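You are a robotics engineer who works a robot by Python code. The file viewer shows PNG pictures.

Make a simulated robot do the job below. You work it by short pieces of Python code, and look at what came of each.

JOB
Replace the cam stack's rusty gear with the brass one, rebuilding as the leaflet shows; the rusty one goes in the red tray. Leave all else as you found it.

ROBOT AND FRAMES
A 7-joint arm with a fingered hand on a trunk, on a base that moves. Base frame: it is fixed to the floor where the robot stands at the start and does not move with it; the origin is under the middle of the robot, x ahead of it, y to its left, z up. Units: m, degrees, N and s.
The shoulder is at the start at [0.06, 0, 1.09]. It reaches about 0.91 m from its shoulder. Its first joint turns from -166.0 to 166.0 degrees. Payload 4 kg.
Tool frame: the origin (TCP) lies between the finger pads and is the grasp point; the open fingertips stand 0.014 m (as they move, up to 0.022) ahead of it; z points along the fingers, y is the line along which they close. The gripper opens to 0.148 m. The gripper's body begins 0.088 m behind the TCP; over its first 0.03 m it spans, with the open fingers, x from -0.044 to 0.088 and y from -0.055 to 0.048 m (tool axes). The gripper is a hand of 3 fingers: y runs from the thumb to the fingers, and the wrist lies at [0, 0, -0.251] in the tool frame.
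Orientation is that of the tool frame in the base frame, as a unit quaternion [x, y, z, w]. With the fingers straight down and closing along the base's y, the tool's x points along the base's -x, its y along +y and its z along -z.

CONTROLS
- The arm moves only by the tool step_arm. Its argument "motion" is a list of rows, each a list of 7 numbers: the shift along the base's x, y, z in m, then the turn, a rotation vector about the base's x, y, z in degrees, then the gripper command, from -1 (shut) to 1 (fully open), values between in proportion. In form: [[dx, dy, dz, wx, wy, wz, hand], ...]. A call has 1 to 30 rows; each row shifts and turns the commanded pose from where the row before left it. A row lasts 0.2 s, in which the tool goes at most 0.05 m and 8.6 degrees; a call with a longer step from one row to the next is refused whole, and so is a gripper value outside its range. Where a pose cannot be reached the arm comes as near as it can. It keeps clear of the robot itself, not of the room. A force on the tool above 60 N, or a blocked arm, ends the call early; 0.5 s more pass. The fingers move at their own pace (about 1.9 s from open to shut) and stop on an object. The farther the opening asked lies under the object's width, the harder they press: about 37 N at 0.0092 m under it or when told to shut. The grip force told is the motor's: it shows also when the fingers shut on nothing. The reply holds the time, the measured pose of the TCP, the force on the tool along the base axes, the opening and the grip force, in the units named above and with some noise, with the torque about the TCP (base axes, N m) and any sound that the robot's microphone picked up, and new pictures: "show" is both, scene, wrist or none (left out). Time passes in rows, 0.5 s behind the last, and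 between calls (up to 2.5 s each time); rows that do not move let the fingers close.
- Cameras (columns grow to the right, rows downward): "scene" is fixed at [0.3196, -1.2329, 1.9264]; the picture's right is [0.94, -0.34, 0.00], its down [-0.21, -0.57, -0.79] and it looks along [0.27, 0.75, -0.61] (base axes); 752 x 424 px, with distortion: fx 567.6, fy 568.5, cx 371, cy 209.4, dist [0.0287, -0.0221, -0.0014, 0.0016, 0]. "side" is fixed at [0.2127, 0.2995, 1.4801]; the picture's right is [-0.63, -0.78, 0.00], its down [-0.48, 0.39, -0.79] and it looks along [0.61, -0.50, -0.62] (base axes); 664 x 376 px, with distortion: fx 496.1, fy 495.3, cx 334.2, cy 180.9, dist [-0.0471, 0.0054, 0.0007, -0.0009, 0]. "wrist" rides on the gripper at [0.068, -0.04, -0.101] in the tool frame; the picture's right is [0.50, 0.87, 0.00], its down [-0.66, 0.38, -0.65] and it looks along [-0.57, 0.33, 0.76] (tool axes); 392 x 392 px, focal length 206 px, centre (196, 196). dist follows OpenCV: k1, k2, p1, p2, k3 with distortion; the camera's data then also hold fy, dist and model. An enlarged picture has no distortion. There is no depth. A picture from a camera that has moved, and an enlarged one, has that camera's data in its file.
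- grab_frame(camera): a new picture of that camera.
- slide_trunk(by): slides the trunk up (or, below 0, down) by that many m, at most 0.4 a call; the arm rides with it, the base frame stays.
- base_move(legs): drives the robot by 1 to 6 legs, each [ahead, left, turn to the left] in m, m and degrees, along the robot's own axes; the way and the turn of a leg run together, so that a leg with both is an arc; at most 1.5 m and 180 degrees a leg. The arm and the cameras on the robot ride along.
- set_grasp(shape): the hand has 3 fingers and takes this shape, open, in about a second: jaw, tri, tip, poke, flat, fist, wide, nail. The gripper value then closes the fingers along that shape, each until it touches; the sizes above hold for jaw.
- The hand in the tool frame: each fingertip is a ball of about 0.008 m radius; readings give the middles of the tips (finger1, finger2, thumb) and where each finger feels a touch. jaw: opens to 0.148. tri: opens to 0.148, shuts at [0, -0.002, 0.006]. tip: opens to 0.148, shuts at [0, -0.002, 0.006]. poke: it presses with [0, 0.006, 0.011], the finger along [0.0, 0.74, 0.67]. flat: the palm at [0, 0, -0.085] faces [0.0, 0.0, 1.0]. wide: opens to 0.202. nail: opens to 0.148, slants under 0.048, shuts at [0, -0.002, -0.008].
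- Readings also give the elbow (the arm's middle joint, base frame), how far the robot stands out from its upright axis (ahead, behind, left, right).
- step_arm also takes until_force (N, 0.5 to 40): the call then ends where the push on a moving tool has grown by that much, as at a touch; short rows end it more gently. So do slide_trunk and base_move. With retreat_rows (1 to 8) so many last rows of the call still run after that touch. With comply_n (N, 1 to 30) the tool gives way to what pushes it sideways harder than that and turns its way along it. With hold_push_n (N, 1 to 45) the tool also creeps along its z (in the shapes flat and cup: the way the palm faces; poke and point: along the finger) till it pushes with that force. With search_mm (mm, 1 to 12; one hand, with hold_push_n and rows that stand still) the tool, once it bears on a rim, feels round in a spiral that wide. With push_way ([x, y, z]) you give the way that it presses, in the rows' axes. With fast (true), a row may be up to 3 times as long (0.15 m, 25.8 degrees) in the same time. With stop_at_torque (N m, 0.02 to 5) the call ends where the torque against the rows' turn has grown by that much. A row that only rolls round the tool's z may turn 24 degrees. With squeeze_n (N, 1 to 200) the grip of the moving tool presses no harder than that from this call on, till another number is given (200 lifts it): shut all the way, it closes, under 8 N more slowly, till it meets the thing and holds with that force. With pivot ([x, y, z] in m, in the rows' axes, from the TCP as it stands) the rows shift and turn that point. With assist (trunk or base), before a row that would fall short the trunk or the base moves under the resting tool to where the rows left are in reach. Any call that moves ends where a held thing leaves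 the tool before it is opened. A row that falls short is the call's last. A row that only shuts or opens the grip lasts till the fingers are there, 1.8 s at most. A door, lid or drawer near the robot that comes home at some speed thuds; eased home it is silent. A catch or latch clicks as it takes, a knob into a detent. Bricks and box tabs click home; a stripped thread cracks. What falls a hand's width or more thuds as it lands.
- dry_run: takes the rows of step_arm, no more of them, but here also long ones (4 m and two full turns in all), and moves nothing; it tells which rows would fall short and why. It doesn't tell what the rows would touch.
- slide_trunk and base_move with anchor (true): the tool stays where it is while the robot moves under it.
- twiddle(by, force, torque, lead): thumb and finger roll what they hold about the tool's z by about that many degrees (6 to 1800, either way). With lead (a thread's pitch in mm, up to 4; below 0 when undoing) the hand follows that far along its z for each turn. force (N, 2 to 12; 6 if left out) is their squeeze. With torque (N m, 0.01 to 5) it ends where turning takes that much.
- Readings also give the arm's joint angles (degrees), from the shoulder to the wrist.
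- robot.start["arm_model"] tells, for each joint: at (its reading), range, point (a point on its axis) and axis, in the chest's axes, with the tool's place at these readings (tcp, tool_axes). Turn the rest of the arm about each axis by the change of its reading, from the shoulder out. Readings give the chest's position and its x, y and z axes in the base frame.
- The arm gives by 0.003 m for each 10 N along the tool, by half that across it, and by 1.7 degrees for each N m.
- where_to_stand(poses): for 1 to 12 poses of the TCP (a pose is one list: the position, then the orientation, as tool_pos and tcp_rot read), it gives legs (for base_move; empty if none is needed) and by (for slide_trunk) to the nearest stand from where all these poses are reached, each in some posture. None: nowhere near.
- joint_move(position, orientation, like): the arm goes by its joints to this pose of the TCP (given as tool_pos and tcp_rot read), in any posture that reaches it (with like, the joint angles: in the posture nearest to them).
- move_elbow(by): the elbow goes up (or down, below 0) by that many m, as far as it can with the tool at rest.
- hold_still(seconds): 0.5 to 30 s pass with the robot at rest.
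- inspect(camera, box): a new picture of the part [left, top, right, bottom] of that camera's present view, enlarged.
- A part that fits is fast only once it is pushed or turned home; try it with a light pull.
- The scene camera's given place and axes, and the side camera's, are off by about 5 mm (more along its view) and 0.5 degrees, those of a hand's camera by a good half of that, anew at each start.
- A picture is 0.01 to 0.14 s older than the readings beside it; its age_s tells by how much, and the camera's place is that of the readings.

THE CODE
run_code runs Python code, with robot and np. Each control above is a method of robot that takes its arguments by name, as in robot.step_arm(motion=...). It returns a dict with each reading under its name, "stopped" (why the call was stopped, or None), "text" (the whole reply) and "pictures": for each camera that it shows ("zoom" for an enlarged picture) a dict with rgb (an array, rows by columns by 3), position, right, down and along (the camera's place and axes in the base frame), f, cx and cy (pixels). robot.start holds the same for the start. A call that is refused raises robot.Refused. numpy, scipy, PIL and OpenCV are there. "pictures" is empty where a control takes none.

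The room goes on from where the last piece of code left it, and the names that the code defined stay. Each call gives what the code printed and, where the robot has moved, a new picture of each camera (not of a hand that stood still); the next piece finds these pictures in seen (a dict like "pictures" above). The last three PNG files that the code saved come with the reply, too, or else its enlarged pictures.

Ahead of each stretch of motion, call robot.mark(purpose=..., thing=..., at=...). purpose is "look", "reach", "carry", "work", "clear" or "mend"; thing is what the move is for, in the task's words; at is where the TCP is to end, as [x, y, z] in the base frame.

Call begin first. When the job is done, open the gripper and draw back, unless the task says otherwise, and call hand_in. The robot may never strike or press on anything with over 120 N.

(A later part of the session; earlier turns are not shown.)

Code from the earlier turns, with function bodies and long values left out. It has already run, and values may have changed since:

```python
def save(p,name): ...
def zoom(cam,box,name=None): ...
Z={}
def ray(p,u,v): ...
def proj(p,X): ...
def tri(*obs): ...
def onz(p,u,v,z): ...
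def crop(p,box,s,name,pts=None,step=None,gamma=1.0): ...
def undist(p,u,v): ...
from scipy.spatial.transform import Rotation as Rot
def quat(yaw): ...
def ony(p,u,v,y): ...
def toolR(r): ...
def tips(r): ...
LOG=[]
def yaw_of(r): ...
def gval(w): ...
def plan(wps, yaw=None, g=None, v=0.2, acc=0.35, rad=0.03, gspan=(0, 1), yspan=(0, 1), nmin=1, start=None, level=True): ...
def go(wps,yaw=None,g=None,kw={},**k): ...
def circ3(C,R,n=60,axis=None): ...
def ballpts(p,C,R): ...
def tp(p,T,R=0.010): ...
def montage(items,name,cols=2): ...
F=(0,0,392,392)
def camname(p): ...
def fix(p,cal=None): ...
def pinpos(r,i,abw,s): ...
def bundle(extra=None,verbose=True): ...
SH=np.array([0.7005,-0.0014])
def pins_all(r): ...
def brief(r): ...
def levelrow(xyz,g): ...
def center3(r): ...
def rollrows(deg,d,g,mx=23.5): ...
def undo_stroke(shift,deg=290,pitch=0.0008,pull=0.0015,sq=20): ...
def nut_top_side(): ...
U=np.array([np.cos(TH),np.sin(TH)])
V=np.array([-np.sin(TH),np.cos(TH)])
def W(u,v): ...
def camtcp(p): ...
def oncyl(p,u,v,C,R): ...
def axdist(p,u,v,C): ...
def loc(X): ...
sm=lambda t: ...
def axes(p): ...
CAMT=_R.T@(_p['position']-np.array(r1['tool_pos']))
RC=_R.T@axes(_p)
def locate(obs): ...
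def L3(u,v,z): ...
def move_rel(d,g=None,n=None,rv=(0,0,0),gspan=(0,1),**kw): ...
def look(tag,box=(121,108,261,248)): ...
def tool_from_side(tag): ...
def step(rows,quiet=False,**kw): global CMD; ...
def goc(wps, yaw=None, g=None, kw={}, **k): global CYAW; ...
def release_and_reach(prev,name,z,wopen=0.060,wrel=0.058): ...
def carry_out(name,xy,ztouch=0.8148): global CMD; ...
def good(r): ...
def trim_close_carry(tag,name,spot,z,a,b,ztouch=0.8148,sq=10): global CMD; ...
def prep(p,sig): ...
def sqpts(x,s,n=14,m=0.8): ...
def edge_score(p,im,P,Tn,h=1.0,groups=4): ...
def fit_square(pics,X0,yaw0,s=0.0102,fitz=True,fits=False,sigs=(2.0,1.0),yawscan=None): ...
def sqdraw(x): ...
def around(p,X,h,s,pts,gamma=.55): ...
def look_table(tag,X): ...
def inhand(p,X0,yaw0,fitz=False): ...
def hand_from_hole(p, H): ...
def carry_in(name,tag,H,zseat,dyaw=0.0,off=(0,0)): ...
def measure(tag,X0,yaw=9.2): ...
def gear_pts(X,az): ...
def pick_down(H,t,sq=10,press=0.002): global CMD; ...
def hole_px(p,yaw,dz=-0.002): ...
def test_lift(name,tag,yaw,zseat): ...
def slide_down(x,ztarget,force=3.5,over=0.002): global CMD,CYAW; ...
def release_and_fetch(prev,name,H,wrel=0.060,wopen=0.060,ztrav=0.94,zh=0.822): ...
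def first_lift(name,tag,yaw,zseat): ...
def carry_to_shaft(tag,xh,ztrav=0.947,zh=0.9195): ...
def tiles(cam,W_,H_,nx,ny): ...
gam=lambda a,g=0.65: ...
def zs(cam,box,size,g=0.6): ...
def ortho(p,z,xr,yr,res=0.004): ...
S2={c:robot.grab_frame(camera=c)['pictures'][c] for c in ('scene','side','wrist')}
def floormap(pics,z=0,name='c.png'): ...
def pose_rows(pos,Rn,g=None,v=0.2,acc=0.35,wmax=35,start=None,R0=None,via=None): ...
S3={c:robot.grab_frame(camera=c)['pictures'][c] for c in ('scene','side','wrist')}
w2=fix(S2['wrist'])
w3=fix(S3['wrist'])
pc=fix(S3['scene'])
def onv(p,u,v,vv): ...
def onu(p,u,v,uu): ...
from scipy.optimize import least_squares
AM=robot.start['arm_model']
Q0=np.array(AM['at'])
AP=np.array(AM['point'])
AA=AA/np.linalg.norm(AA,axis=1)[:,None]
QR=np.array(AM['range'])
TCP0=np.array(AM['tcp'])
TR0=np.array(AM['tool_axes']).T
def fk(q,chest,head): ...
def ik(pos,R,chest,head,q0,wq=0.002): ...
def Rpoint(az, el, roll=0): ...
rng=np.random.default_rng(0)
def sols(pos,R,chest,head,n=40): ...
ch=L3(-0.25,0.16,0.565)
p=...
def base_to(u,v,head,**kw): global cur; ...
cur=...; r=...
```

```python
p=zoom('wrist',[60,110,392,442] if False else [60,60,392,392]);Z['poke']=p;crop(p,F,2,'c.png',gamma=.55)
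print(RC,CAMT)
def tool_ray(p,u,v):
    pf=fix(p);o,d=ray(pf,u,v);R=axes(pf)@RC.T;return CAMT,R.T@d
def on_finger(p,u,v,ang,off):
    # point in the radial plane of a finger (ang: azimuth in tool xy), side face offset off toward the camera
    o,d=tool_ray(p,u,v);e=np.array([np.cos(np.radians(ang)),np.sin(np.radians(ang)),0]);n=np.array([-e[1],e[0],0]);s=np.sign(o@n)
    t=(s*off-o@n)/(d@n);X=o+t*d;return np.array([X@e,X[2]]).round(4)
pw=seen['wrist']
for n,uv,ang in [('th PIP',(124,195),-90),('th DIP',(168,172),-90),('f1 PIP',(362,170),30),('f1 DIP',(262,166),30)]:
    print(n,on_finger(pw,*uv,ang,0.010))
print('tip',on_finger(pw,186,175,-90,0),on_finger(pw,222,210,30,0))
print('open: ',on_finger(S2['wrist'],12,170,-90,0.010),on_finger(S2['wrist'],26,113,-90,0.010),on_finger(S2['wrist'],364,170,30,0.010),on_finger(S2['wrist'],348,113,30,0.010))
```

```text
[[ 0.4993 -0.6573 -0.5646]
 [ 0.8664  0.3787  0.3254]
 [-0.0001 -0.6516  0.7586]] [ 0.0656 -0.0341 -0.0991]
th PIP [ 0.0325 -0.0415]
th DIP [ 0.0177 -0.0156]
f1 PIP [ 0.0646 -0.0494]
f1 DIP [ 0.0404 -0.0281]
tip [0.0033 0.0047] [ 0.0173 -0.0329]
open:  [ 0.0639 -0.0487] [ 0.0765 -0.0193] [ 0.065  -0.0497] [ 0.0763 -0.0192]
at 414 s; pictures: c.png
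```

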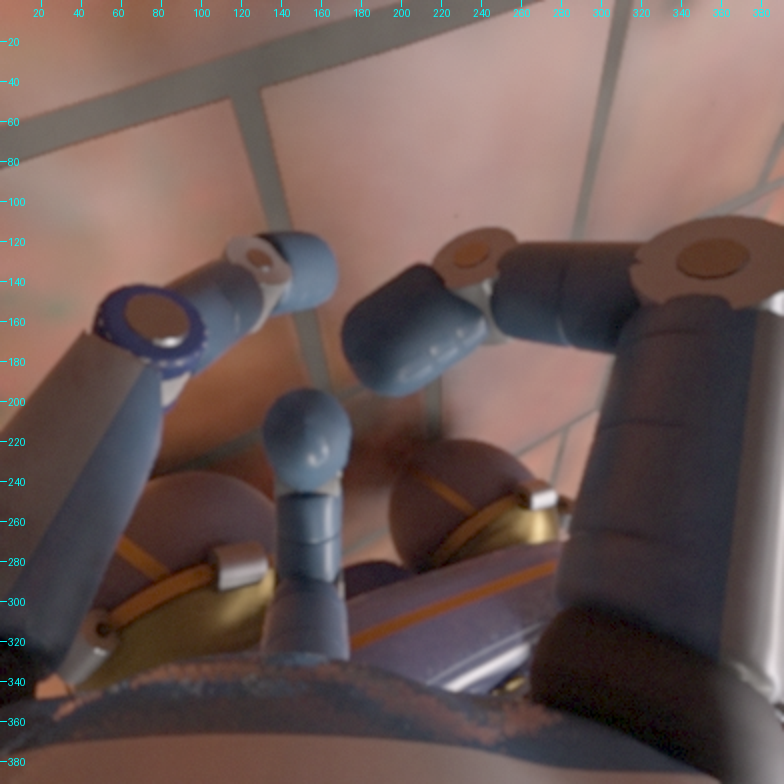

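```python
def seg(a,b,r,n=6): a=np.array(a,float);b=np.array(b,float);return [np.r_[a+(b-a)*t,r] for t in np.linspace(0,1,n)]
def fpts(ang,js,rs=(0.012,0.0105,0.009)):
    e=np.array([np.cos(np.radians(ang)),np.sin(np.radians(ang))]);P=[np.r_[e*a,z] for a,z in js]
    return seg(P[0],P[1],rs[0])+seg(P[1],P[2],rs[1],4)+seg(P[2],P[3],rs[2],4)
BODY=seg([0,0,-0.125],[0,0,-0.135],0.045,2)+[np.r_[0.036*np.cos(a),0.036*np.sin(a),z,0.016] for a in np.radians([30,150,270]) for z in (-0.1,-0.125)]+seg([0,0,-0.15],[0,0,-0.24],0.036,6)+[np.r_[0,0,-0.251,0.042]]+[np.r_[0.071,-0.041,-0.108,0.02]]+seg([0.071,-0.041,-0.112],[0.03,-0.017,-0.16],0.012,4)
POKE_T=fpts(-90,[(0.036,-0.095),(0.0325,-0.0415),(0.0177,-0.0156),(0.0,0.005)])
POKE_F=sum([fpts(a,[(0.036,-0.095),(0.0646,-0.0494),(0.0404,-0.0281),(0.019,-0.032)]) for a in (30,150)],[])
POKE=np.array(POKE_T+POKE_F+BODY);NT=len(POKE_T)
BOX={'blueRL':[[0.385,0.513,0],[0.42,0.548,0.78]],'greenRR':[[0.386,0.607,0],[0.421,0.642,0.78]],'blueFL':[[-0.14,0.513,0],[-0.105,0.548,0.78]],'greenFR':[[-0.143,0.61,0],[-0.108,0.645,0.78]],
 'blueRail':[[-0.12,0.517,0.188],[0.4,0.544,0.216]],'greenRail':[[-0.12,0.611,0.188],[0.4,0.638,0.216]],'wall':[[0.455,-2,0],[1,2,3]],'top':[[-0.172,-0.58,0.72],[0.45,0.555,0.8]],'floor':[[-3,-3,-1],[3,3,0]],'blueFR':[[-0.14,-0.548,0],[-0.105,-0.513,0.78]]}
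def locs(P): return np.c_[(P[:,:2]-SH)@U,(P[:,:2]-SH)@V,P[:,2]]
def boxd(Pl,rad,b):
    lo,hi=np.array(b[0]),np.array(b[1]);q=np.maximum(lo-Pl,Pl-hi)
    return np.linalg.norm(np.maximum(q,0),axis=1)+np.minimum(q.max(1),0)-rad
def hand_clear(pos,R,M=None,skip_tip=True):
    M=POKE if M is None else M
    Pl=locs(M[:,:3]@R.T+pos);out={}
    for k,b in BOX.items():
        d=boxd(Pl,M[:,3],b)
        if k=='floor' and skip_tip: d[NT-3:NT]=1
        out[k]=(round(float(d.min()),4),int(d.argmin()))
    return out
def arm_clear(q,ch,head):
    p,R,pts=fk(q,ch,head);M=np.array(seg(pts[1],pts[3],0.058,10)+seg(pts[3],pts[5],0.045,10));Pl=locs(M[:,:3])
    return {k:round(float(boxd(Pl,M[:,3],b).min()),4) for k,b in BOX.items()}
TIP=np.array([0,0,0.005])
def search(tip,top=8,azs=range(0,60,4),els=range(20,62,3),rolls=range(-180,180,10)):
    res=[]
    for az in azs:
        for el in els:
            for ro in rolls:
                R=Rpoint(az,el,ro);c=hand_clear(tip-R@TIP,R);k=min(c,key=lambda k:c[k][0]);res.append((c[k][0],az,el,ro,k,c[k][1]))
    res.sort(reverse=True);return res
for tp in ([0.400,0.577,0.019],[0.388,0.577,0.018]):
    res=search(L3(*tp));print(tp)
    seenr=set()
    for x_ in res[:400]:
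        if x_[3] not in seenr: seenr.add(x_[3]);print('  ',x_)
```

```text
[0.4, 0.577, 0.019]
   (0.0073, 4, 26, -130, 'floor', 9)
   (0.0051, 4, 29, 0, 'floor', 19)
   (0.0051, 4, 29, -120, 'floor', 33)
   (0.0023, 4, 23, -140, 'floor', 5)
   (0.0006, 0, 32, 10, 'floor', 19)
   (0.0006, 0, 32, -10, 'floor', 33)
   (0.0006, 0, 32, -110, 'floor', 33)
   (-0.0007, 4, 23, -150, 'floor', 5)
   (-0.0023, 0, 35, 130, 'floor', 57)
   (-0.0023, 0, 35, 110, 'floor', 57)
   (-0.0023, 0, 35, 20, 'floor', 19)
   (-0.0023, 0, 35, -20, 'floor', 33)
   (-0.0029, 4, 23, -160, 'floor', 5)
   (-0.003, 0, 59, 120, 'blueRail', 54)
   (-0.0035, 0, 59, 100, 'greenRR', 33)
   (-0.004, 0, 59, 140, 'blueRL', 33)
   (-0.0043, 4, 23, -170, 'floor', 5)
   (-0.0046, 0, 26, -180, 'blueRL', 37)
   (-0.0051, 0, 35, -100, 'blueRL', 19)
   (-0.0054, 0, 23, 170, 'floor', 57)
   (-0.006, 0, 56, 30, 'greenRR', 37)
   (-0.0071, 0, 38, -30, 'blueRail', 56)
   (-0.0073, 0, 38, 40, 'floor', 19)
   (-0.0073, 0, 38, -40, 'floor', 33)
   (-0.0079, 0, 26, 160, 'floor', 57)
   (-0.0083, 0, 29, 150, 'floor', 57)
[0.388, 0.577, 0.018]
   (0.0075, 0, 29, -130, 'floor', 9)
   (0.0056, 4, 29, -140, 'floor', 9)
   (0.0056, 0, 32, 0, 'blueRail', 56)
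   (0.0056, 0, 32, -120, 'blueRail', 56)
   (0.0054, 32, 38, 10, 'blueRL', 5)
   (0.0039, 12, 29, -150, 'blueRail', 56)
   (0.0031, 0, 32, -180, 'floor', 5)
   (0.0022, 28, 35, -110, 'blueRL', 18)
   (0.0018, 12, 29, -160, 'floor', 5)
   (0.0018, 0, 32, -170, 'greenRR', 23)
   (0.0008, 0, 32, 170, 'blueRL', 37)
   (0.0003, 32, 38, 130, 'blueRL', 9)
   (0.0002, 32, 41, 20, 'blueRL', 5)
   (-0.0004, 28, 35, -10, 'blueRL', 23)
   (-0.0013, 0, 32, 160, 'blueRL', 37)
   (-0.0019, 32, 38, 120, 'blueRL', 9)
   (-0.0023, 0, 35, 140, 'blueRL', 33)
   (-0.0023, 0, 32, 150, 'floor', 57)
   (-0.003, 0, 59, 110, 'blueRail', 54)
   (-0.003, 0, 59, 30, 'blueRail', 54)
   (-0.0033, 28, 35, 100, 'blueRL', 9)
   (-0.0033, 0, 35, -20, 'floor', 33)
   (-0.0033, 0, 35, -100, 'floor', 33)
   (-0.0039, 0, 59, 40, 'blueRL', 5)
at 414 s; pictures: none, as the robot has not moved
```

```python
pc=fix(seen['scene']);p=zoom('scene',[0,200,300,424]);Z['rb']=p;crop(p,(0,0,752,424),2,'a.png',gamma=.6)
def rel(X):
    bx,by,h=cur['robot x, y, heading'];return Rot.from_euler('z',-h,degrees=True).apply(np.array(X)-[bx,by,0]).round(3)
print('mast foot',rel(onz(pc,114,324,0.527)),'platform front',rel(onz(pc,218,330,0.50)),'rim',rel(onz(pc,238,395,0.28)),rel(onz(pc,228,355,0.28)))
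# earlier view, trunk high
b0=np.array([0.2446,-0.1992,0]);pc0=fix(S3['scene'])
print('mast foot (old view)',(onz(pc0,168,265,0.928)-b0).round(3))
# mast as a vertical line through both views
from scipy.optimize import least_squares
def f(y):
    out=[]
    for pcx,bb,h,uvs in ((pc0,b0,0,[(168,262),(113,72)]),(pc,np.r_[cur['robot x, y, heading'][:2],0],9.2,[(113,320),(60,190)])):
        X=bb+Rot.from_euler('z',h,degrees=True).apply([y[0],y[1],0])
        for uv in uvs:
            o,d=ray(pcx,*uv);n=np.cross(d,[0,0,1]);n/=np.linalg.norm(n);out.append((X-o)@n)
    return out
o=least_squares(f,[0,0.1]);print('mast',o.x,o.fun)
for pw_,uvs in ((w2,[(690,400),(760,300),(830,305),(680,445)]),(w3,[(330,515),(245,585),(590,537),(640,560),(240,660)])):
    print([ (onz(pw_,u/3,v/3,0.06)-b0).round(3)[:2] for u,v in uvs])
```

```text
mast foot [-0.06   0.139  0.527] platform front [ 0.229 -0.019  0.5  ] rim [ 0.229 -0.124  0.28 ] [0.25  0.052 0.28 ]
mast foot (old view) [-0.057  0.146  0.928]
mast [-0.0795  0.3767] [ 0.0008 -0.0008  0.      0.    ]
[array([ 0.185, -0.169]), array([ 0.086, -0.249]), array([ 0.017, -0.216]), array([ 0.213, -0.117])]
[array([ 0.074, -0.246]), array([ 0.187, -0.204]), array([-0.213, -0.081]), array([-0.281, -0.006]), array([ 0.24 , -0.114])]
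at 414 s; pictures: a.png
```

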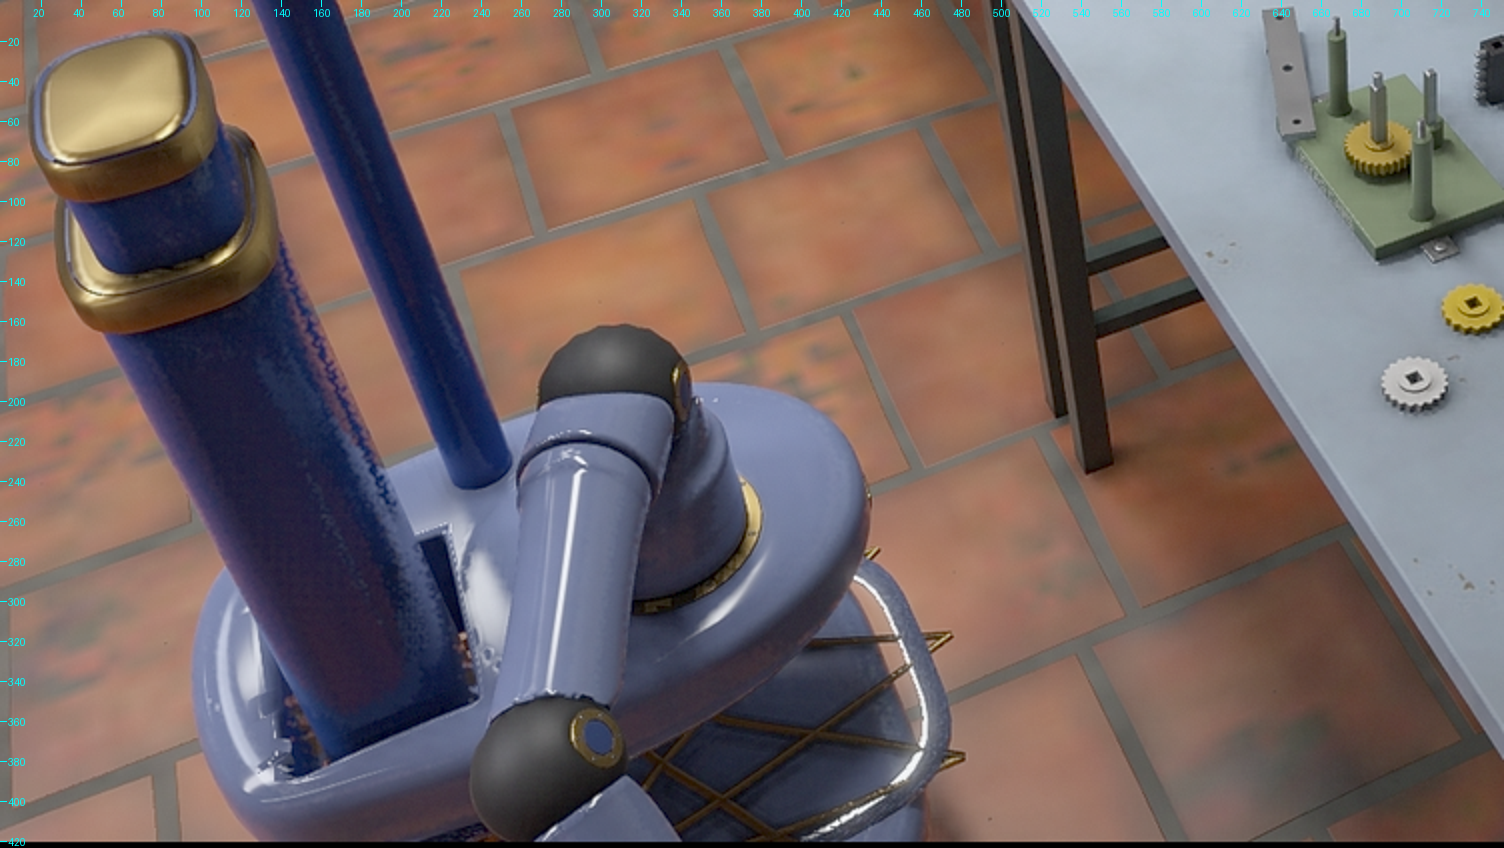

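```python
STAND=(-0.19,0.19,24.2);chF=L3(STAND[0],STAND[1],0.564)
def best_sols(pos,R,ch,head,n=30):
    out={}
    for q in sols(pos,R,ch,head,n):
        m=np.min(np.r_[q-QR[:,0],QR[:,1]-q]);ac=arm_clear(q,ch,head);k=min(ac,key=ac.get);key=(int(q[5]>0),int(q[2]//25))
        if m>3 and (key not in out or m>out[key][1]): out[key]=(q.round(0),round(m),k,ac[k],loc(fk(q,ch,head)[2][3]).round(2))
    for k in sorted(out): print('   ',*out[k])
for az,el,ro,tp in [(4,26,-130,[0.4,0.577,0.019]),(4,29,0,[0.4,0.577,0.019]),(32,38,10,[0.388,0.577,0.018])]:
    R=Rpoint(az,el,ro);print(az,el,ro);best_sols(L3(*tp)-R@TIP,R,chF,STAND[2])
for ro in (0,-125):
    print('look',ro);best_sols(L3(0.30,0.42,0.09),Rpoint(35,40,ro),chF,STAND[2])
print('pick');best_sols(L3(0.25,0.42,0.015),Rot.from_quat(quat(0)).as_matrix(),chF,STAND[2])
```

```text
4 26 -130
    [-35. 111.  -1.  46.  59. -49.  28.] 7 blueRail -0.0505 [0.06 0.44 0.41]
    [-32. 111.   5.  46.  54. -51.  26.] 7 blueRail -0.0504 [0.07 0.43 0.41]
    [-21. 114.  28.  46.  33. -59.  16.] 4 blueRail -0.0477 [0.1  0.39 0.4 ]
    [ -50.  115.  -32.   46.  -89.   34. -146.] 3 blueRail -0.0467 [0.01 0.46 0.4 ]
4 29 0
    [-37. 108.  -5.  48.  63. -44. 159.] 10 blueRail -0.0534 [0.06 0.45 0.42]
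    [-33. 108.   2.  48.  57. -47. 156.] 10 blueRail -0.0554 [0.07 0.44 0.42]
    [-52. 113. -35.  48. -86.  29. -16.] 5 blueRail -0.0478 [0.   0.47 0.4 ]
    [ -25.  109.   16.   48. -135.   53.  -30.] 9 blueRail -0.0562 [0.09 0.41 0.42]
32 38 10
    [ -43.  103.  -28.   69.    9.  -36. -136.] 15 blueRail 0.0021 [0.05 0.47 0.46]
    [ -33.   99.  -15.   69.    8.  -37. -154.] 18 blueRail 0.0034 [0.09 0.44 0.48]
    [ -5. 101.  23.  69.   3. -40. 160.] 12 blueRail 0.0034 [0.17 0.33 0.46]
look 0
    [ -38.   90.  -27.  112.   -5.  -69. -146.] 26 top 0.0978 [0.08 0.47 0.53]
    [ 26.  90.  26. 112. -15. -56. 139.] 28 top 0.0978 [0.2  0.16 0.53]
look -125
    [-40.  91. -28. 112.  -4. -69.  91.] 27 top 0.0978 [0.08 0.47 0.53]
    [-15.  83.  -8. 112. -10. -66.  62.] 35 top 0.0919 [0.16 0.37 0.57]
    [ -1.  82.   4. 112. -13. -63.  46.] 35 top 0.0893 [0.19 0.3  0.57]
    [ 27.  90.  27. 112. -15. -56.  12.] 28 top 0.0978 [0.2  0.15 0.53]
pick
    [-38.  88. -29.  87. -99. -30.  72.] 30 blueRail 0.064 [0.09 0.46 0.54]
    [ -7.  82.   9.  87. 142. -14. 160.] 12 blueRail 0.064 [0.18 0.34 0.57]
    [ -38.   88.  -30.   87.   81.   30. -108.] 30 blueRail 0.064 [0.08 0.46 0.54]
    [-17.  82.  -3.  87.  15.  12. -64.] 36 blueRail 0.064 [0.16 0.38 0.58]
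    [ -9.  82.   6.  87. -29.  13. -27.] 36 blueRail 0.064 [0.17 0.35 0.57]
at 414 s; pictures: none, as the robot has not moved
```

```python
pw=S2['wrist']
TRIJ={}
for w_,(a,b,c,d) in {0.0:((104,187),(169,173),(266,187),(221,161)),0.0403:((55,176),(134,157),(320,172),(265,143)),0.0592:((30,172),(110,152),(331,173),(282,137)),0.148:((12,170),(26,113),(364,170),(348,113))}.items():
    J=[(on_finger(pw,*a,-90,0.01)+on_finger(pw,*c,30,0.01))/2,(on_finger(pw,*b,-90,0.01)+on_finger(pw,*d,30,0.01))/2];TRIJ[w_]=np.array([(0.036,-0.095),*J,(0.008+w_/2,0.006)]);print(w_,TRIJ[w_].round(4).tolist())
def tri_model(w):
    ws=sorted(TRIJ);J=np.array([[np.interp(w,ws,[TRIJ[k][i,j] for k in ws]) for j in range(2)] for i in range(4)])
    return np.array(sum([fpts(a,J) for a in (-90,30,150)],[])+BODY)
BL=np.array([b[0] for b in BOX.values()]);BH=np.array([b[1] for b in BOX.values()]);BN=list(BOX);IFL=BN.index('floor')
def clear_all(tip,R,M,fi,elb=(0.09,0.36,0.44),detail=False):
    pos=tip-R@M[fi*NT+NT-1,:3];Pl=locs(M[:,:3]@R.T+pos);rad=M[:,3]
    wr=locs((pos+R@[0,0,-0.251])[None])[0];e=np.array(elb)-wr;e/=np.linalg.norm(e)
    Pl=np.vstack([Pl,wr+np.outer(np.arange(1,7)*0.04,e)]);rad=np.r_[rad,[0.04]*6]
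    q=np.maximum(BL[:,None]-Pl[None],Pl[None]-BH[:,None]);d=np.linalg.norm(np.maximum(q,0),axis=2)+np.minimum(q.max(2),0)-rad
    d[IFL,fi*NT+NT-4:fi*NT+NT]+=0.01
    if detail: return {BN[i]:(round(float(d[i].min()),4),int(d[i].argmin())) for i in range(len(BN)) if d[i].min()<0.03}
    return d.min()
from scipy.optimize import differential_evolution
def opt(tip,shape,fi,seed=0,rollb=(-180,180)):
    def f(y):
        M=POKE if shape=='poke' else tri_model(y[3]);return -clear_all(tip,Rpoint(*y[:3]),M,fi)
    o=differential_evolution(f,[(-10,90),(5,90),rollb,(0,0.148)],seed=seed,popsize=14,maxiter=60,tol=1e-3,polish=False)
    M=POKE if shape=='poke' else tri_model(o.x[3]);return round(-o.fun,4),o.x.round(3),clear_all(tip,Rpoint(*o.x[:3]),M,fi,detail=True)
for tp in ([0.400,0.577,0.019],[0.386,0.577,0.018]):
    print(tp)
    for rb in ((-180,-60),(-60,60),(60,180)): print('  poke',opt(L3(*tp),'poke',0,rollb=rb))
    for fi in range(3): print('  tri',fi,opt(L3(*tp),'tri',fi))
```

```text
0.0 [[0.036, -0.095], [0.0392, -0.0411], [0.0205, -0.0132], [0.008, 0.006]]
0.0403 [[0.036, -0.095], [0.055, -0.0444], [0.0402, -0.0145], [0.0282, 0.006]]
0.0592 [[0.036, -0.095], [0.059, -0.0465], [0.0485, -0.0174], [0.0376, 0.006]]
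0.148 [[0.036, -0.095], [0.0645, -0.0492], [0.0764, -0.0192], [0.082, 0.006]]
[0.4, 0.577, 0.019]
  poke (np.float64(0.0006), array([  16.719,   23.27 , -121.924,    0.12 ]), {'blueRL': (0.0006, 37), 'greenRR': (0.0147, 9), 'blueRail': (0.0006, 63), 'floor': (0.0006, 33)})
  poke (np.float64(-0.0025), array([-0.284, 61.154, 17.652,  0.028]), {'blueRL': (0.003, 48), 'greenRR': (-0.0012, 37), 'blueRail': (-0.0025, 53), 'greenRail': (-0.0025, 53), 'floor': (0.02, 13)})
  poke (np.float64(-0.0025), array([ -0.284,  61.11 , 135.847,   0.086]), {'blueRL': (0.0008, 32), 'greenRR': (-0.0001, 23), 'blueRail': (-0.0025, 53), 'greenRail': (-0.0025, 53), 'wall': (0.015, 33), 'floor': (0.02, 13)})
  tri 0 (np.float64(-0.0026), array([ 1.61 , 68.51 , 10.049,  0.019]), {'blueRL': (-0.0019, 57), 'greenRR': (0.0048, 41), 'blueRail': (-0.0026, 53), 'greenRail': (-0.0026, 52), 'floor': (-0.0003, 27)})
  tri 1 (np.float64(0.011), array([27.735,  5.035, 30.84 ,  0.148]), {'blueRL': (0.011, 23), 'greenRR': (0.017, 13), 'blueRail': (0.0111, 63), 'floor': (0.0156, 23)})
  tri 2 (np.float64(0.0139), array([ 11.422,   6.955, -30.91 ,   0.133]), {'blueRL': (0.0139, 37), 'greenRR': (0.0159, 13), 'blueRail': (0.014, 62), 'wall': (0.0162, 27), 'floor': (0.0139, 37)})
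[0.386, 0.577, 0.018]
  poke (np.float64(0.008), array([  25.077,   31.122, -121.823,    0.113]), {'blueRL': (0.008, 37), 'greenRR': (0.021, 12), 'blueRail': (0.008, 62), 'floor': (0.008, 33)})
  poke (np.float64(0.0076), array([26.45 , 32.188,  0.008,  0.096]), {'blueRL': (0.0076, 23), 'greenRR': (0.021, 13), 'blueRail': (0.0076, 56), 'floor': (0.0076, 19)})
  poke (np.float64(0.0028), array([ 30.365,  37.566, 129.509,   0.076]), {'blueRL': (0.0028, 9), 'greenRR': (0.021, 13), 'blueRail': (0.0028, 56), 'floor': (0.0028, 57)})
  tri 0 (np.float64(0.0123), array([ 49.245,  24.771, 123.344,   0.148]), {'blueRL': (0.0124, 9), 'greenRR': (0.0126, 41), 'blueRail': (0.0124, 53), 'floor': (0.0123, 57)})
  tri 1 (np.float64(0.0155), array([41.574, 11.471,  2.671,  0.148]), {'blueRL': (0.0155, 25), 'greenRR': (0.0155, 13), 'floor': (0.0155, 23)})
  tri 2 (np.float64(0.0155), array([  41.598,   11.486, -117.328,    0.148]), {'blueRL': (0.0155, 39), 'greenRR': (0.0155, 27), 'floor': (0.0155, 13)})
at 414 s; pictures: none, as the robot has not moved
```

```python
ch=np.array(cur['chest position']);hd=cur['robot x, y, heading'][2]
Pn=L3(-0.105,0.266,0.213);Rn=Rpoint(20,40,-120)
qn,e=ik(Pn,Rn,ch,hd,np.array([-1,82,4,112,-13,-63,46.]));print(qn.round(0),e)
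q0=np.array(cur['joint angles'])
for t in np.linspace(0,1,9):
    p,R,pts=fk(q0+(qn-q0)*t,ch,hd);print(rel(p),rel(pts[5]),rel(pts[3]))
robot.mark(purpose="mend",thing="blue cam on the floor",at=list(Pn))
r=robot.joint_move(position=[float(v) for v in Pn],orientation=[float(v) for v in Rot.from_matrix(Rn).as_quat()],like=[float(v) for v in qn]);cur=r;print(r['text'])
pw=robot.grab_frame(camera='wrist')['pictures']['wrist'];u,v=proj(fix(pw),L3(0.40,0.577,0.01));print(u,v)
Z['fl2']=zoom('wrist',[int(u)-33,int(v)-33,int(u)+33,int(v)+33]);crop(Z['fl2'],F,3,'c.png',gamma=.6)
```

```text
[  1.  82.   6. 111. -13. -61.  49.] 7.501962371227898e-05
[-0.03  -0.502  0.219] [ 0.076 -0.503  0.446] [-0.047 -0.322  0.688]
[ 0.135 -0.47   0.183] [ 0.183 -0.464  0.429] [ 0.031 -0.338  0.688]
[ 0.275 -0.398  0.163] [ 0.271 -0.403  0.414] [ 0.111 -0.336  0.689]
[ 0.384 -0.304  0.155] [ 0.336 -0.329  0.4  ] [ 0.188 -0.314  0.69 ]
[ 0.459 -0.205  0.156] [ 0.378 -0.248  0.39 ] [ 0.258 -0.275  0.691]
[ 0.506 -0.11   0.163] [ 0.398 -0.168  0.381] [ 0.316 -0.221  0.692]
[ 0.532 -0.028  0.173] [ 0.4   -0.092  0.376] [ 0.361 -0.155  0.693]
[0.542 0.04  0.189] [ 0.386 -0.026  0.374] [ 0.389 -0.08   0.695]
[0.542 0.096 0.213] [0.362 0.03  0.374] [ 0.398 -0.001  0.696]
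t: 418.1
tool_pos: [0.5547, 0.2441, 0.2131]
tcp_rot: [0.787, 0.45, 0.422, 0.003]
wrist_force: [0.3, -0.1, 0.6]
torque: [0.0, 0.01, -0.02]
width: 0.0001
gripper_force: 0.0
shape: poke
fingertips: [[0.0178, 0.0104, -0.0324], [-0.0163, 0.0102, -0.0321], [-0.0006, -0.0001, 0.0054]]
joint angles: [1.9, 82.3, 6.8, 110.4, -13.2, -60.1, 47.6]
elbow: [0.4279, 0.1171, 0.6972]
trunk travel left (down, up): [-0.123, 0.467]
robot x, y, heading: [0.0343, 0.0633, 9.2]
stands out: [0.563, 0.316, 0.328, 0.305]
chest position: [0.0338, 0.0622, 0.6854]
chest axes: [[0.9872, 0.1593, -0.0001], [-0.1593, 0.9872, -0.0001], [0.0001, 0.0002, 1.0]]
258.5124727465864 -70.52379652634994
Traceback (most recent call last):
  File "code127", line 10, in <module>
    Z['fl2']=zoom('wrist',[int(u)-33,int(v)-33,int(u)+33,int(v)+33]);crop(Z['fl2'],F,3,'c.png',gamma=.6)
             ~~~~^^^^^^^^^^^^^^^^^^^^^^^^^^^^^^^^^^^^^^^^^^^^^^^^^^^
  File "code1", line 9, in zoom
    r=robot.inspect(camera=cam,box=box)
Refused: -103 is not a number from 0 to 392
at 418 s; pictures: scene, wrist, side
```

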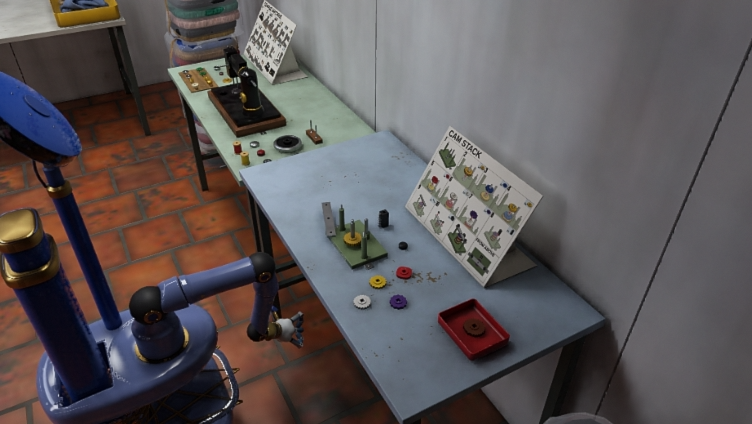

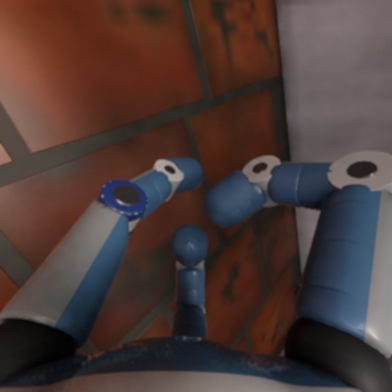

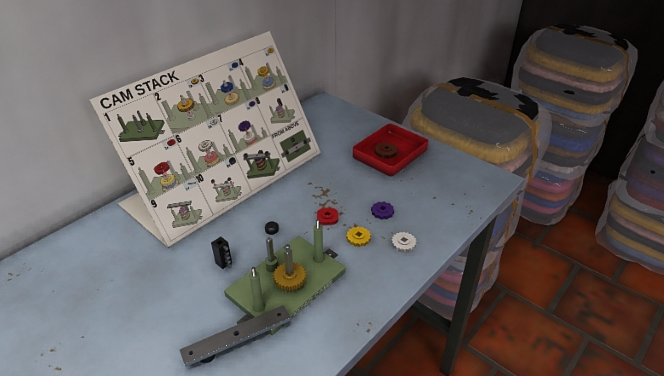

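```python
robot.mark(purpose="mend",thing="blue cam on the floor",at=list(L3(0.28,0.42,0.09)))
r=robot.slide_trunk(by=-0.12);cur=r;brief(r);print(r['elbow'],r['chest position'])
if not r['stopped'] and r['elbow'][2]<0.62:
    r=base_to(-0.22,0.19,24.2);print(loc(r['tool_pos']),loc(r['elbow']))
```

```text
t 419.9 pos [0.5556 0.245  0.0936] yaw -130.4 tilt [38.28 21.52] F [1.0, -0.1, 0.2] T [-0.03, -0.03, 0.0] w 0.0001 gf 0.0 j7 47.9
[0.4284, 0.1168, 0.5753] [0.0335, 0.0611, 0.5752]
t 423.0 pos [0.9021 0.4552 0.0923] yaw -115.5 tilt [31.49 30.55] F [0.5, -0.4, -0.7] T [0.0, -0.04, -0.02] w 0.0001 gf 0.1 j7 47.9
base [0.4419, 0.151, 23.8] [-0.2309  0.1918] chest [-0.2291  0.1859  0.5743] [0.564, 0.304, 0.328, 0.298]
[0.272  0.4185 0.0923] [0.1576 0.2803 0.5778]
at 423 s; pictures: scene, wrist, side
```

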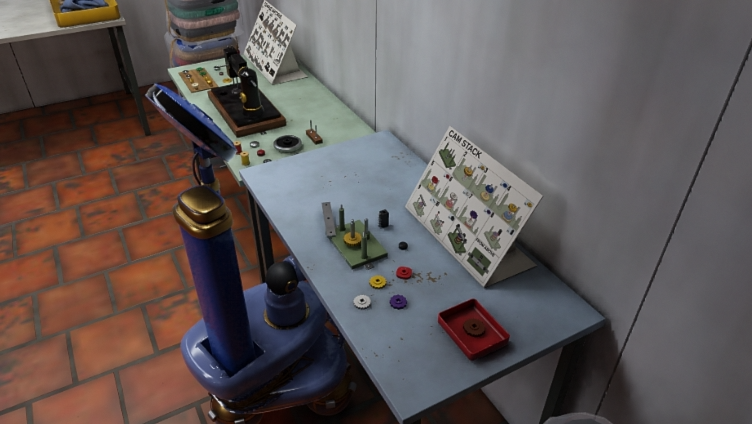

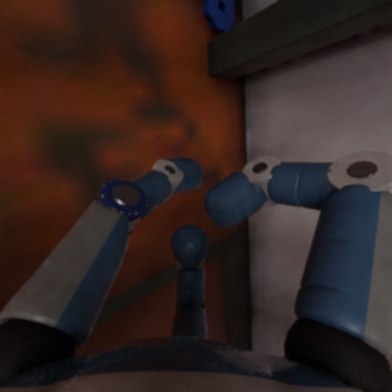

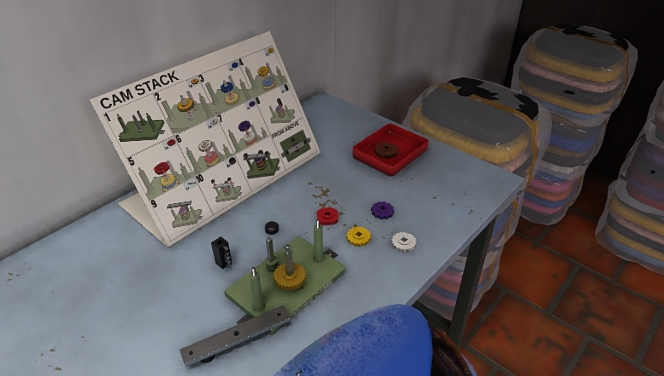

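```python
Z['fl2']=zoom('wrist',[180,0,280,100]);crop(Z['fl2'],F,3,'c.png',gamma=.5)
Z['fl2f']=zoom('wrist',[0,0,392,392]);crop(Z['fl2f'],F,3,'b.png',gamma=.5)
print(loc(fix(Z['fl2'])['position']))
```

```text
[0.1948 0.4413 0.1857]
at 423 s; pictures: c.png, b.png
```

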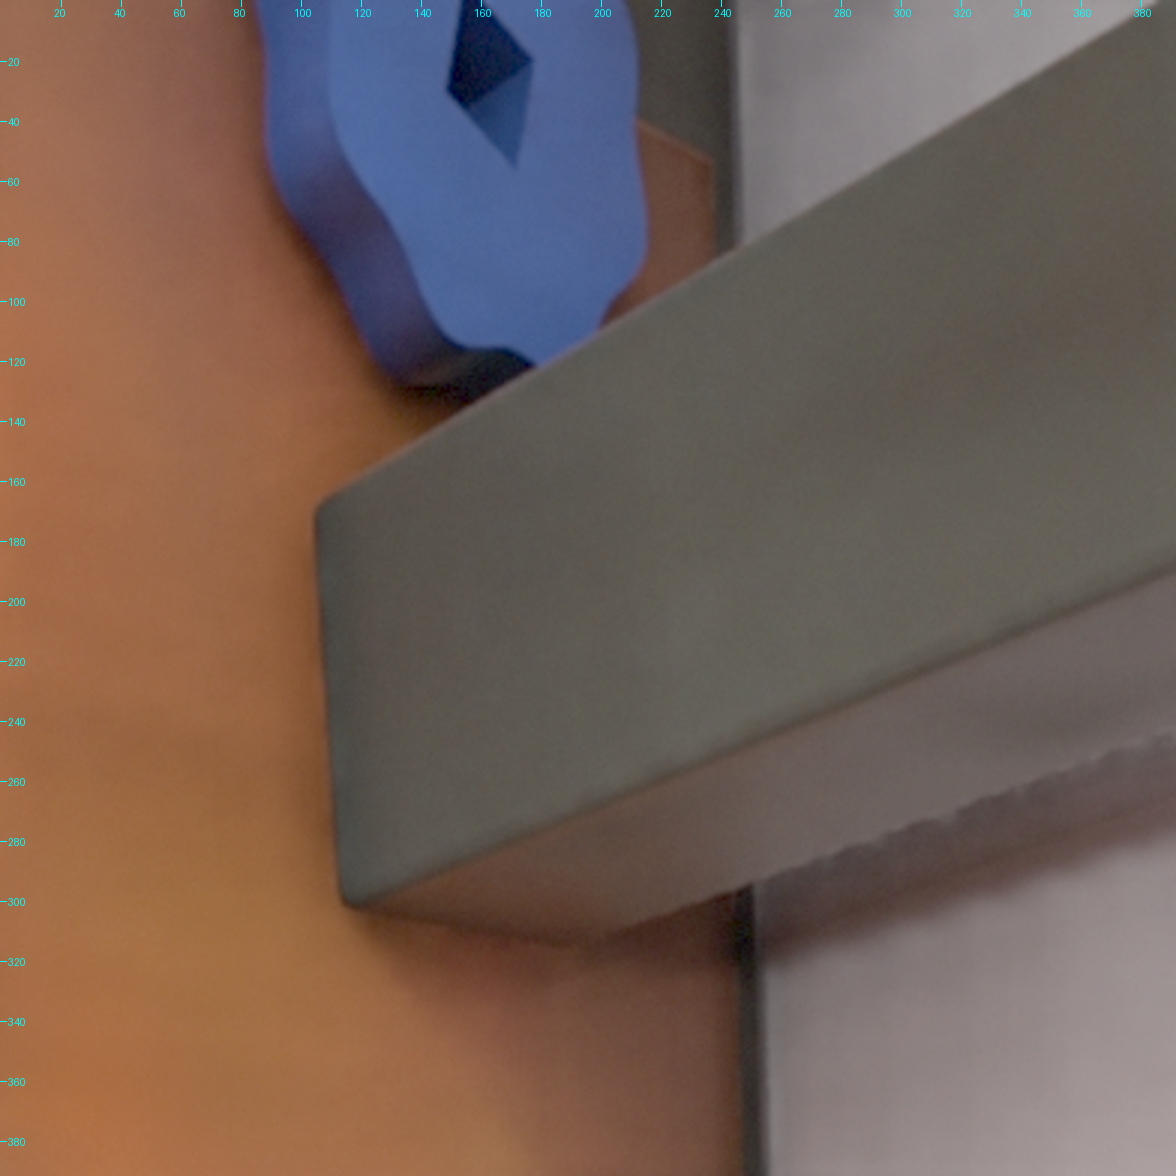

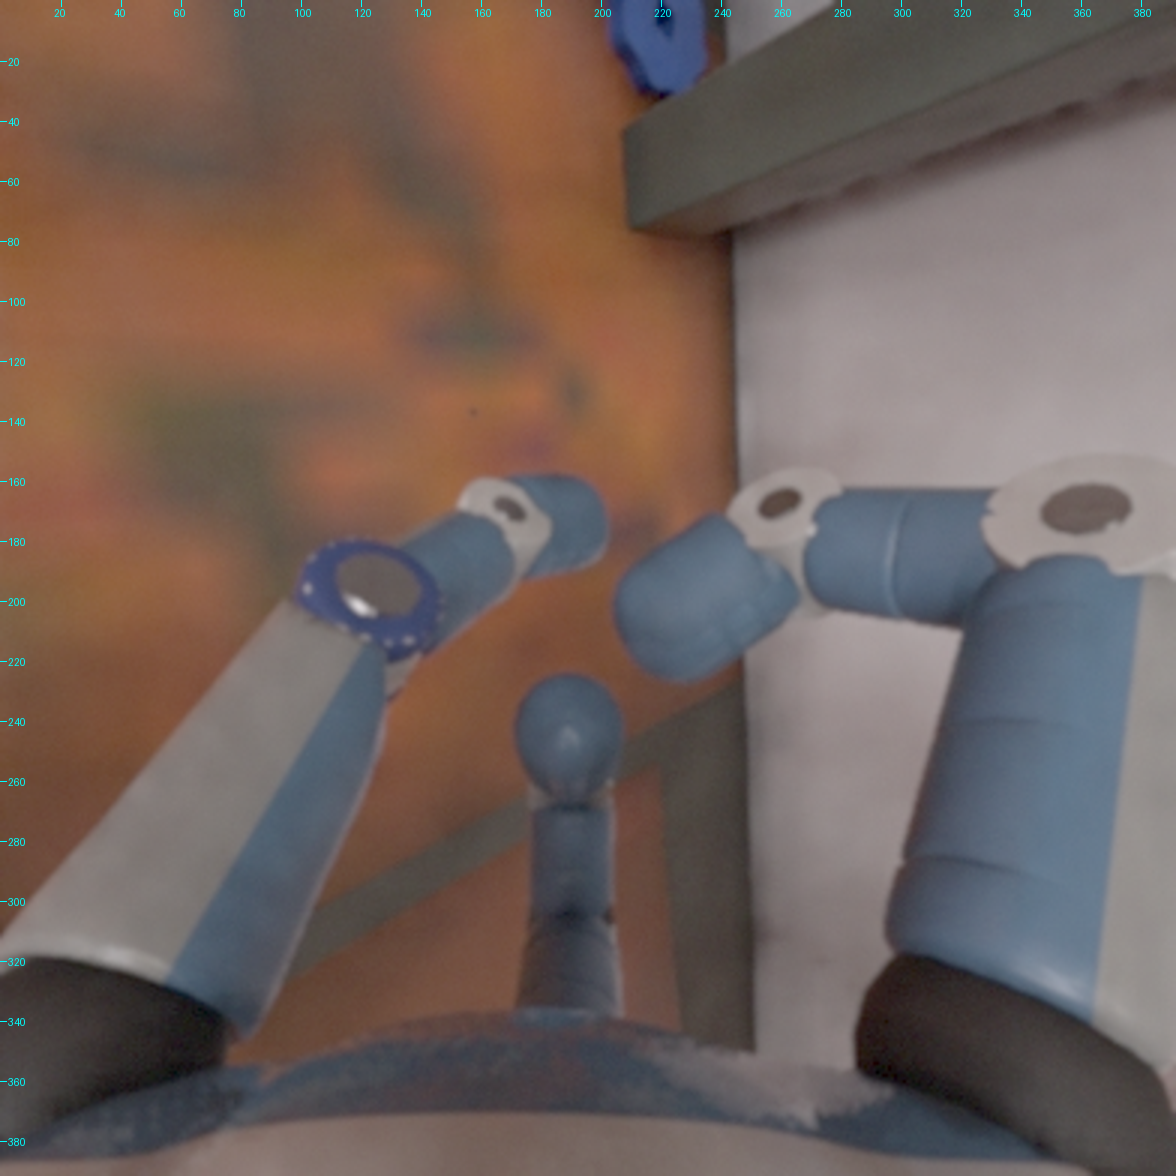

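```python
pz=fix(Z['fl2'])
for n,uv,z in [('leg front-left',(104,168),0),('leg front-right',(113,301),0),('leg rear-right',(193,315),0),('wall',(250,340),0),('wall',(245,60),0),('h1',(148,29),0.011),('h2',(177,20),0.011),('h3',(171,55),0.011),('front rim',(109,20),0.011),('rear rim',(215,80),0.011),('right rim',(150,114),0.011)]:
    print(n,loc(onz(pz,*uv,z)))
c=(onz(pz,148,29,0.011)+onz(pz,177,20,0.011))/2;print('centre',loc(c),np.linalg.norm(onz(pz,148,29,0.011)-onz(pz,177,20,0.011)))
xf=fit_square([pz],c,9.2+0,s=0.01035,fitz=False,sigs=(3.,1.5));print(xf)
a,b=onz(pz,148,29,0.011),onz(pz,171,55,0.011);print('edge',np.linalg.norm(a-b),np.degrees(np.arctan2(*(b-a)[1::-1])))
# green leg from the earlier far view, relative to the cam
pz1=fix(Z['fl1'])
for n,uv,z in [('g front-right',(392,433),0),('g front-left',(464,446),0),('hole',(285,480),0.011)]: print(n,loc(onz(pz1,uv[0]/2,uv[1]/2,z)))
```

```text
leg front-left [0.3893 0.5486 0.    ]
leg front-right [0.3892 0.5141 0.    ]
leg rear-right [0.4263 0.5142 0.    ]
wall [0.4573 0.5096 0.    ]
wall [0.4593 0.5935 0.    ]
h1 [0.399  0.5798 0.011 ]
h2 [0.4117 0.5856 0.011 ]
h3 [0.4083 0.5763 0.011 ]
front rim [0.3835 0.5774 0.011 ]
rear rim [0.4282 0.5753 0.011 ]
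right rim [0.3978 0.5595 0.011 ]
centre [0.4053 0.5827 0.011 ] 0.013942465347420259
(array([  1.0077,   0.6386,   0.011 , -12.1669,   0.0103]), np.float64(1.8097490072250366))
edge 0.0099431506369605 -11.63157981650231
g front-right [0.3875 0.607  0.    ]
g front-left [0.3859 0.6389 0.    ]
hole [0.4004 0.5755 0.011 ]
at 423 s; pictures: none, as the robot has not moved
```

```python
BOX['blueRL']=[[0.389,0.514,0],[0.426,0.549,0.78]];BOX['greenRR']=[[0.389,0.611,0],[0.426,0.646,0.78]];BOX['wall'][0][0]=0.457
BOX['blueRail']=[[-0.12,0.518,0.188],[0.4,0.545,0.216]];BOX['greenRail']=[[-0.12,0.615,0.188],[0.4,0.642,0.216]]
BL=np.array([b[0] for b in BOX.values()]);BH=np.array([b[1] for b in BOX.values()])
HT=L3(0.4053,0.5827,0.019)
def slope(R,M,fi):
    d=R@(M[fi*NT+NT-1,:3]-M[fi*NT+NT-4,:3]);return np.degrees(np.arcsin(-d[2]/np.linalg.norm(d)))
for smin in (15,20,25,30,35):
  for fi,rb in ((0,(-180,-100)),(0,(100,180))):
    def f(y):
        M=tri_model(y[3]);R=Rpoint(*y[:3]);return -clear_all(HT,R,M,fi)+0.002*max(0,smin-slope(R,M,fi))
    o=differential_evolution(f,[(-10,60),(0,45),rb,(0.06,0.148)],seed=1,popsize=14,maxiter=60,tol=1e-3,polish=False)
    M=tri_model(o.x[3]);R=Rpoint(*o.x[:3]);print(smin,round(-o.fun,4),o.x.round(3),round(slope(R,M,fi),1),clear_all(HT,R,M,fi,detail=True))
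```

```text
15 0.0139 [  11.069    4.254 -149.648    0.148] 15.0 {'blueRL': (0.014, 22), 'greenRR': (0.0181, 27), 'blueRail': (0.0139, 63), 'wall': (0.0139, 41), 'floor': (0.0152, 9)}
15 0.0137 [ 30.777   6.435 151.391   0.148] 17.4 {'blueRL': (0.0137, 9), 'greenRR': (0.0141, 41), 'blueRail': (0.0137, 62), 'wall': (0.0273, 41), 'floor': (0.0138, 57)}
20 0.0071 [  11.414    9.528 -147.615    0.148] 20.0 {'blueRL': (0.0071, 21), 'greenRR': (0.0193, 13), 'blueRail': (0.0071, 62), 'wall': (0.0071, 41), 'floor': (0.0173, 9)}
20 0.0119 [ 32.389   9.021 152.149   0.148] 20.0 {'blueRL': (0.0119, 33), 'greenRR': (0.0119, 41), 'blueRail': (0.0119, 62), 'wall': (0.0211, 41), 'floor': (0.0173, 9)}
25 -0.0013 [   2.756   20.147 -115.139    0.148] 25.0 {'blueRL': (-0.0002, 19), 'greenRR': (0.0193, 13), 'blueRail': (-0.0013, 62), 'wall': (-0.0013, 27), 'floor': (-0.0013, 41)}
25 0.0089 [ 48.626  25.59  119.524   0.148] 31.2 {'blueRL': (0.0089, 8), 'greenRR': (0.0089, 39), 'blueRail': (0.009, 54), 'floor': (0.0089, 27)}
30 -0.014 [  28.712   42.214 -140.795    0.083] 30.0 {'blueRL': (-0.014, 42), 'greenRR': (0.0139, 19), 'blueRail': (-0.014, 52), 'wall': (-0.014, 27), 'floor': (0.02, 13)}
30 0.0089 [ 48.466  24.774 119.526   0.148] 30.4 {'blueRL': (0.0089, 8), 'greenRR': (0.0089, 39), 'blueRail': (0.0116, 54), 'floor': (0.0089, 27)}
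35 -0.0117 [  12.803   38.122 -103.074    0.093] 35.0 {'blueRL': (-0.0117, 19), 'greenRR': (0.0181, 9), 'blueRail': (-0.0116, 56), 'wall': (-0.0116, 27), 'floor': (-0.0117, 41)}
35 0.0061 [ 55.385  29.775 118.196   0.148] 35.0 {'blueRL': (0.0061, 8), 'greenRR': (0.0159, 37), 'blueRail': (0.0061, 53), 'floor': (0.0061, 27)}
at 423 s; pictures: none, as the robot has not moved
```

```python
MO=tri_model(0.148)
for smin in (22,26,30):
    def f(y):
        R=Rpoint(*y[:3]);return -clear_all(HT,R,MO,2,elb=(0.1,0.33,0.46))+0.002*max(0,smin-slope(R,MO,2))
    o=differential_evolution(f,[(25,65),(0,45),(-150,-80)],seed=1,popsize=14,maxiter=60,tol=1e-3,polish=False)
    R=Rpoint(*o.x);print(smin,round(-o.fun,4),o.x.round(1),round(slope(R,MO,2),1),clear_all(HT,R,MO,2,elb=(0.1,0.33,0.46),detail=True))
    pos=HT-R@MO[3*NT-1,:3];q,e=ik(pos,R,cur['chest position'],23.8,np.array(cur['joint angles']));print('   TCP',loc(pos),q.round(0),round(e,4),min(arm_clear(q,cur['chest position'],23.8).items(),key=lambda a:a[1]),loc(fk(q,cur['chest position'],23.8)[2][3]))
```

```text
22 0.009 [  48.1   23.5 -120.4] 29.2 {'blueRL': (0.009, 36), 'greenRR': (0.009, 25), 'blueRail': (0.0154, 54), 'greenRail': (0.0293, 57), 'floor': (0.009, 13)}
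   TCP [0.3593 0.6383 0.0585] [-14. 106.  11.  54. -23. -44.  57.] 0.0017 ('blueRail', 0.0137) [0.1007 0.3569 0.4462]
26 0.009 [  48.1   23.6 -120.4] 29.2 {'blueRL': (0.009, 36), 'greenRR': (0.009, 25), 'blueRail': (0.0153, 54), 'greenRail': (0.0293, 57), 'floor': (0.009, 13)}
   TCP [0.3593 0.6383 0.0585] [-14. 106.  11.  54. -23. -44.  57.] 0.0017 ('blueRail', 0.0136) [0.1008 0.3569 0.4463]
30 0.009 [  48.4   24.4 -120.5] 30.1 {'blueRL': (0.009, 36), 'greenRR': (0.009, 25), 'blueRail': (0.0127, 54), 'greenRail': (0.0282, 57), 'floor': (0.009, 13)}
   TCP [0.3594 0.6385 0.0583] [-14. 106.  11.  54. -23. -43.  57.] 0.0017 ('blueRail', 0.0114) [0.102  0.357  0.4492]
at 423 s; pictures: none, as the robot has not moved
```

```python
from scipy.spatial.transform import Slerp
PT=MO[3*NT-1,:3]
def check_rows(rows,M,verbose=True,p0=None,R0=None,skipfloor=()):
    p=np.array(cur['tool_pos'] if p0 is None else p0,float);R=Rot.from_quat(cur['tcp_rot']) if R0 is None else R0;q=np.array(cur['joint angles'],float);ch=cur['chest position'];hd=cur['robot x, y, heading'][2];worst={}
    for i,row in enumerate(rows):
        p=p+row[:3];R=Rot.from_rotvec(row[3:6],degrees=True)*R;Rm=R.as_matrix()
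        q,e=ik(p,Rm,ch,hd,q)
        Pl=locs(M[:,:3]@Rm.T+p);qq=np.maximum(BL[:,None]-Pl[None],Pl[None]-BH[:,None]);d=np.linalg.norm(np.maximum(qq,0),axis=2)+np.minimum(qq.max(2),0)-M[:,3]
        ac=arm_clear(q,ch,hd)
        for j,k in enumerate(BN):
            for nm,val,ix in ((k,d[j].min(),int(d[j].argmin())),('arm-'+k,ac[k],-1)):
                if nm not in worst or val<worst[nm][0]: worst[nm]=(round(float(val),4),i,ix)
    print({k:v for k,v in worst.items() if v[0]<0.04},'end q',q.round(0),'TCP',loc(p).round(4))
def path_rows(wps,Rn,rspan=(0,1),g=None,**k):
    rows=plan(wps,None,g,**k);R0=Rot.from_quat(cur['tcp_rot']);rv=(Rn*R0.inv()).as_rotvec(degrees=True)
    n=len(rows);t=np.clip((np.linspace(0,1,n+1)-rspan[0])/(rspan[1]-rspan[0]),0,1);t=t*t*(3-2*t)
    for i in range(n): rows[i][3:6]=list(rv*(t[i+1]-t[i]))
    return rows
RH=Rpoint(48,23,-120.4)
tcp_for=lambda u,v,z:L3(u,v,z)-RH@PT
G=1.0
rows=path_rows([L3(0.27,0.47,0.07),tcp_for(0.32,0.52,0.03),tcp_for(0.355,0.577,0.03)],Rot.from_matrix(RH),rspan=(0,0.5),v=0.09,acc=0.15,rad=0.03)
print(len(rows));check_rows(rows,MO)
print(robot.dry_run(motion=[[float(x) for x in r_] for r_ in rows])['text'])
```

```text
19
{'blueRL': (0.0346, 16, 41), 'greenRR': (0.0391, 18, 41), 'blueRail': (0.0101, 18, 53), 'arm-blueRail': (0.0157, 18, -1), 'greenRail': (0.0189, 17, 57), 'floor': (0.0201, 18, 13)} end q [-12. 102.  15.  70. -19. -54.  47.] TCP [0.3089 0.6324 0.0696]
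every row is in reach
fingertips at the last pose, as now bent (base frame): [[0.892, 0.654, 0.101], [0.901, 0.636, 0.074], [0.907, 0.678, 0.068]]
at 423 s; pictures: scene, wrist, side
```

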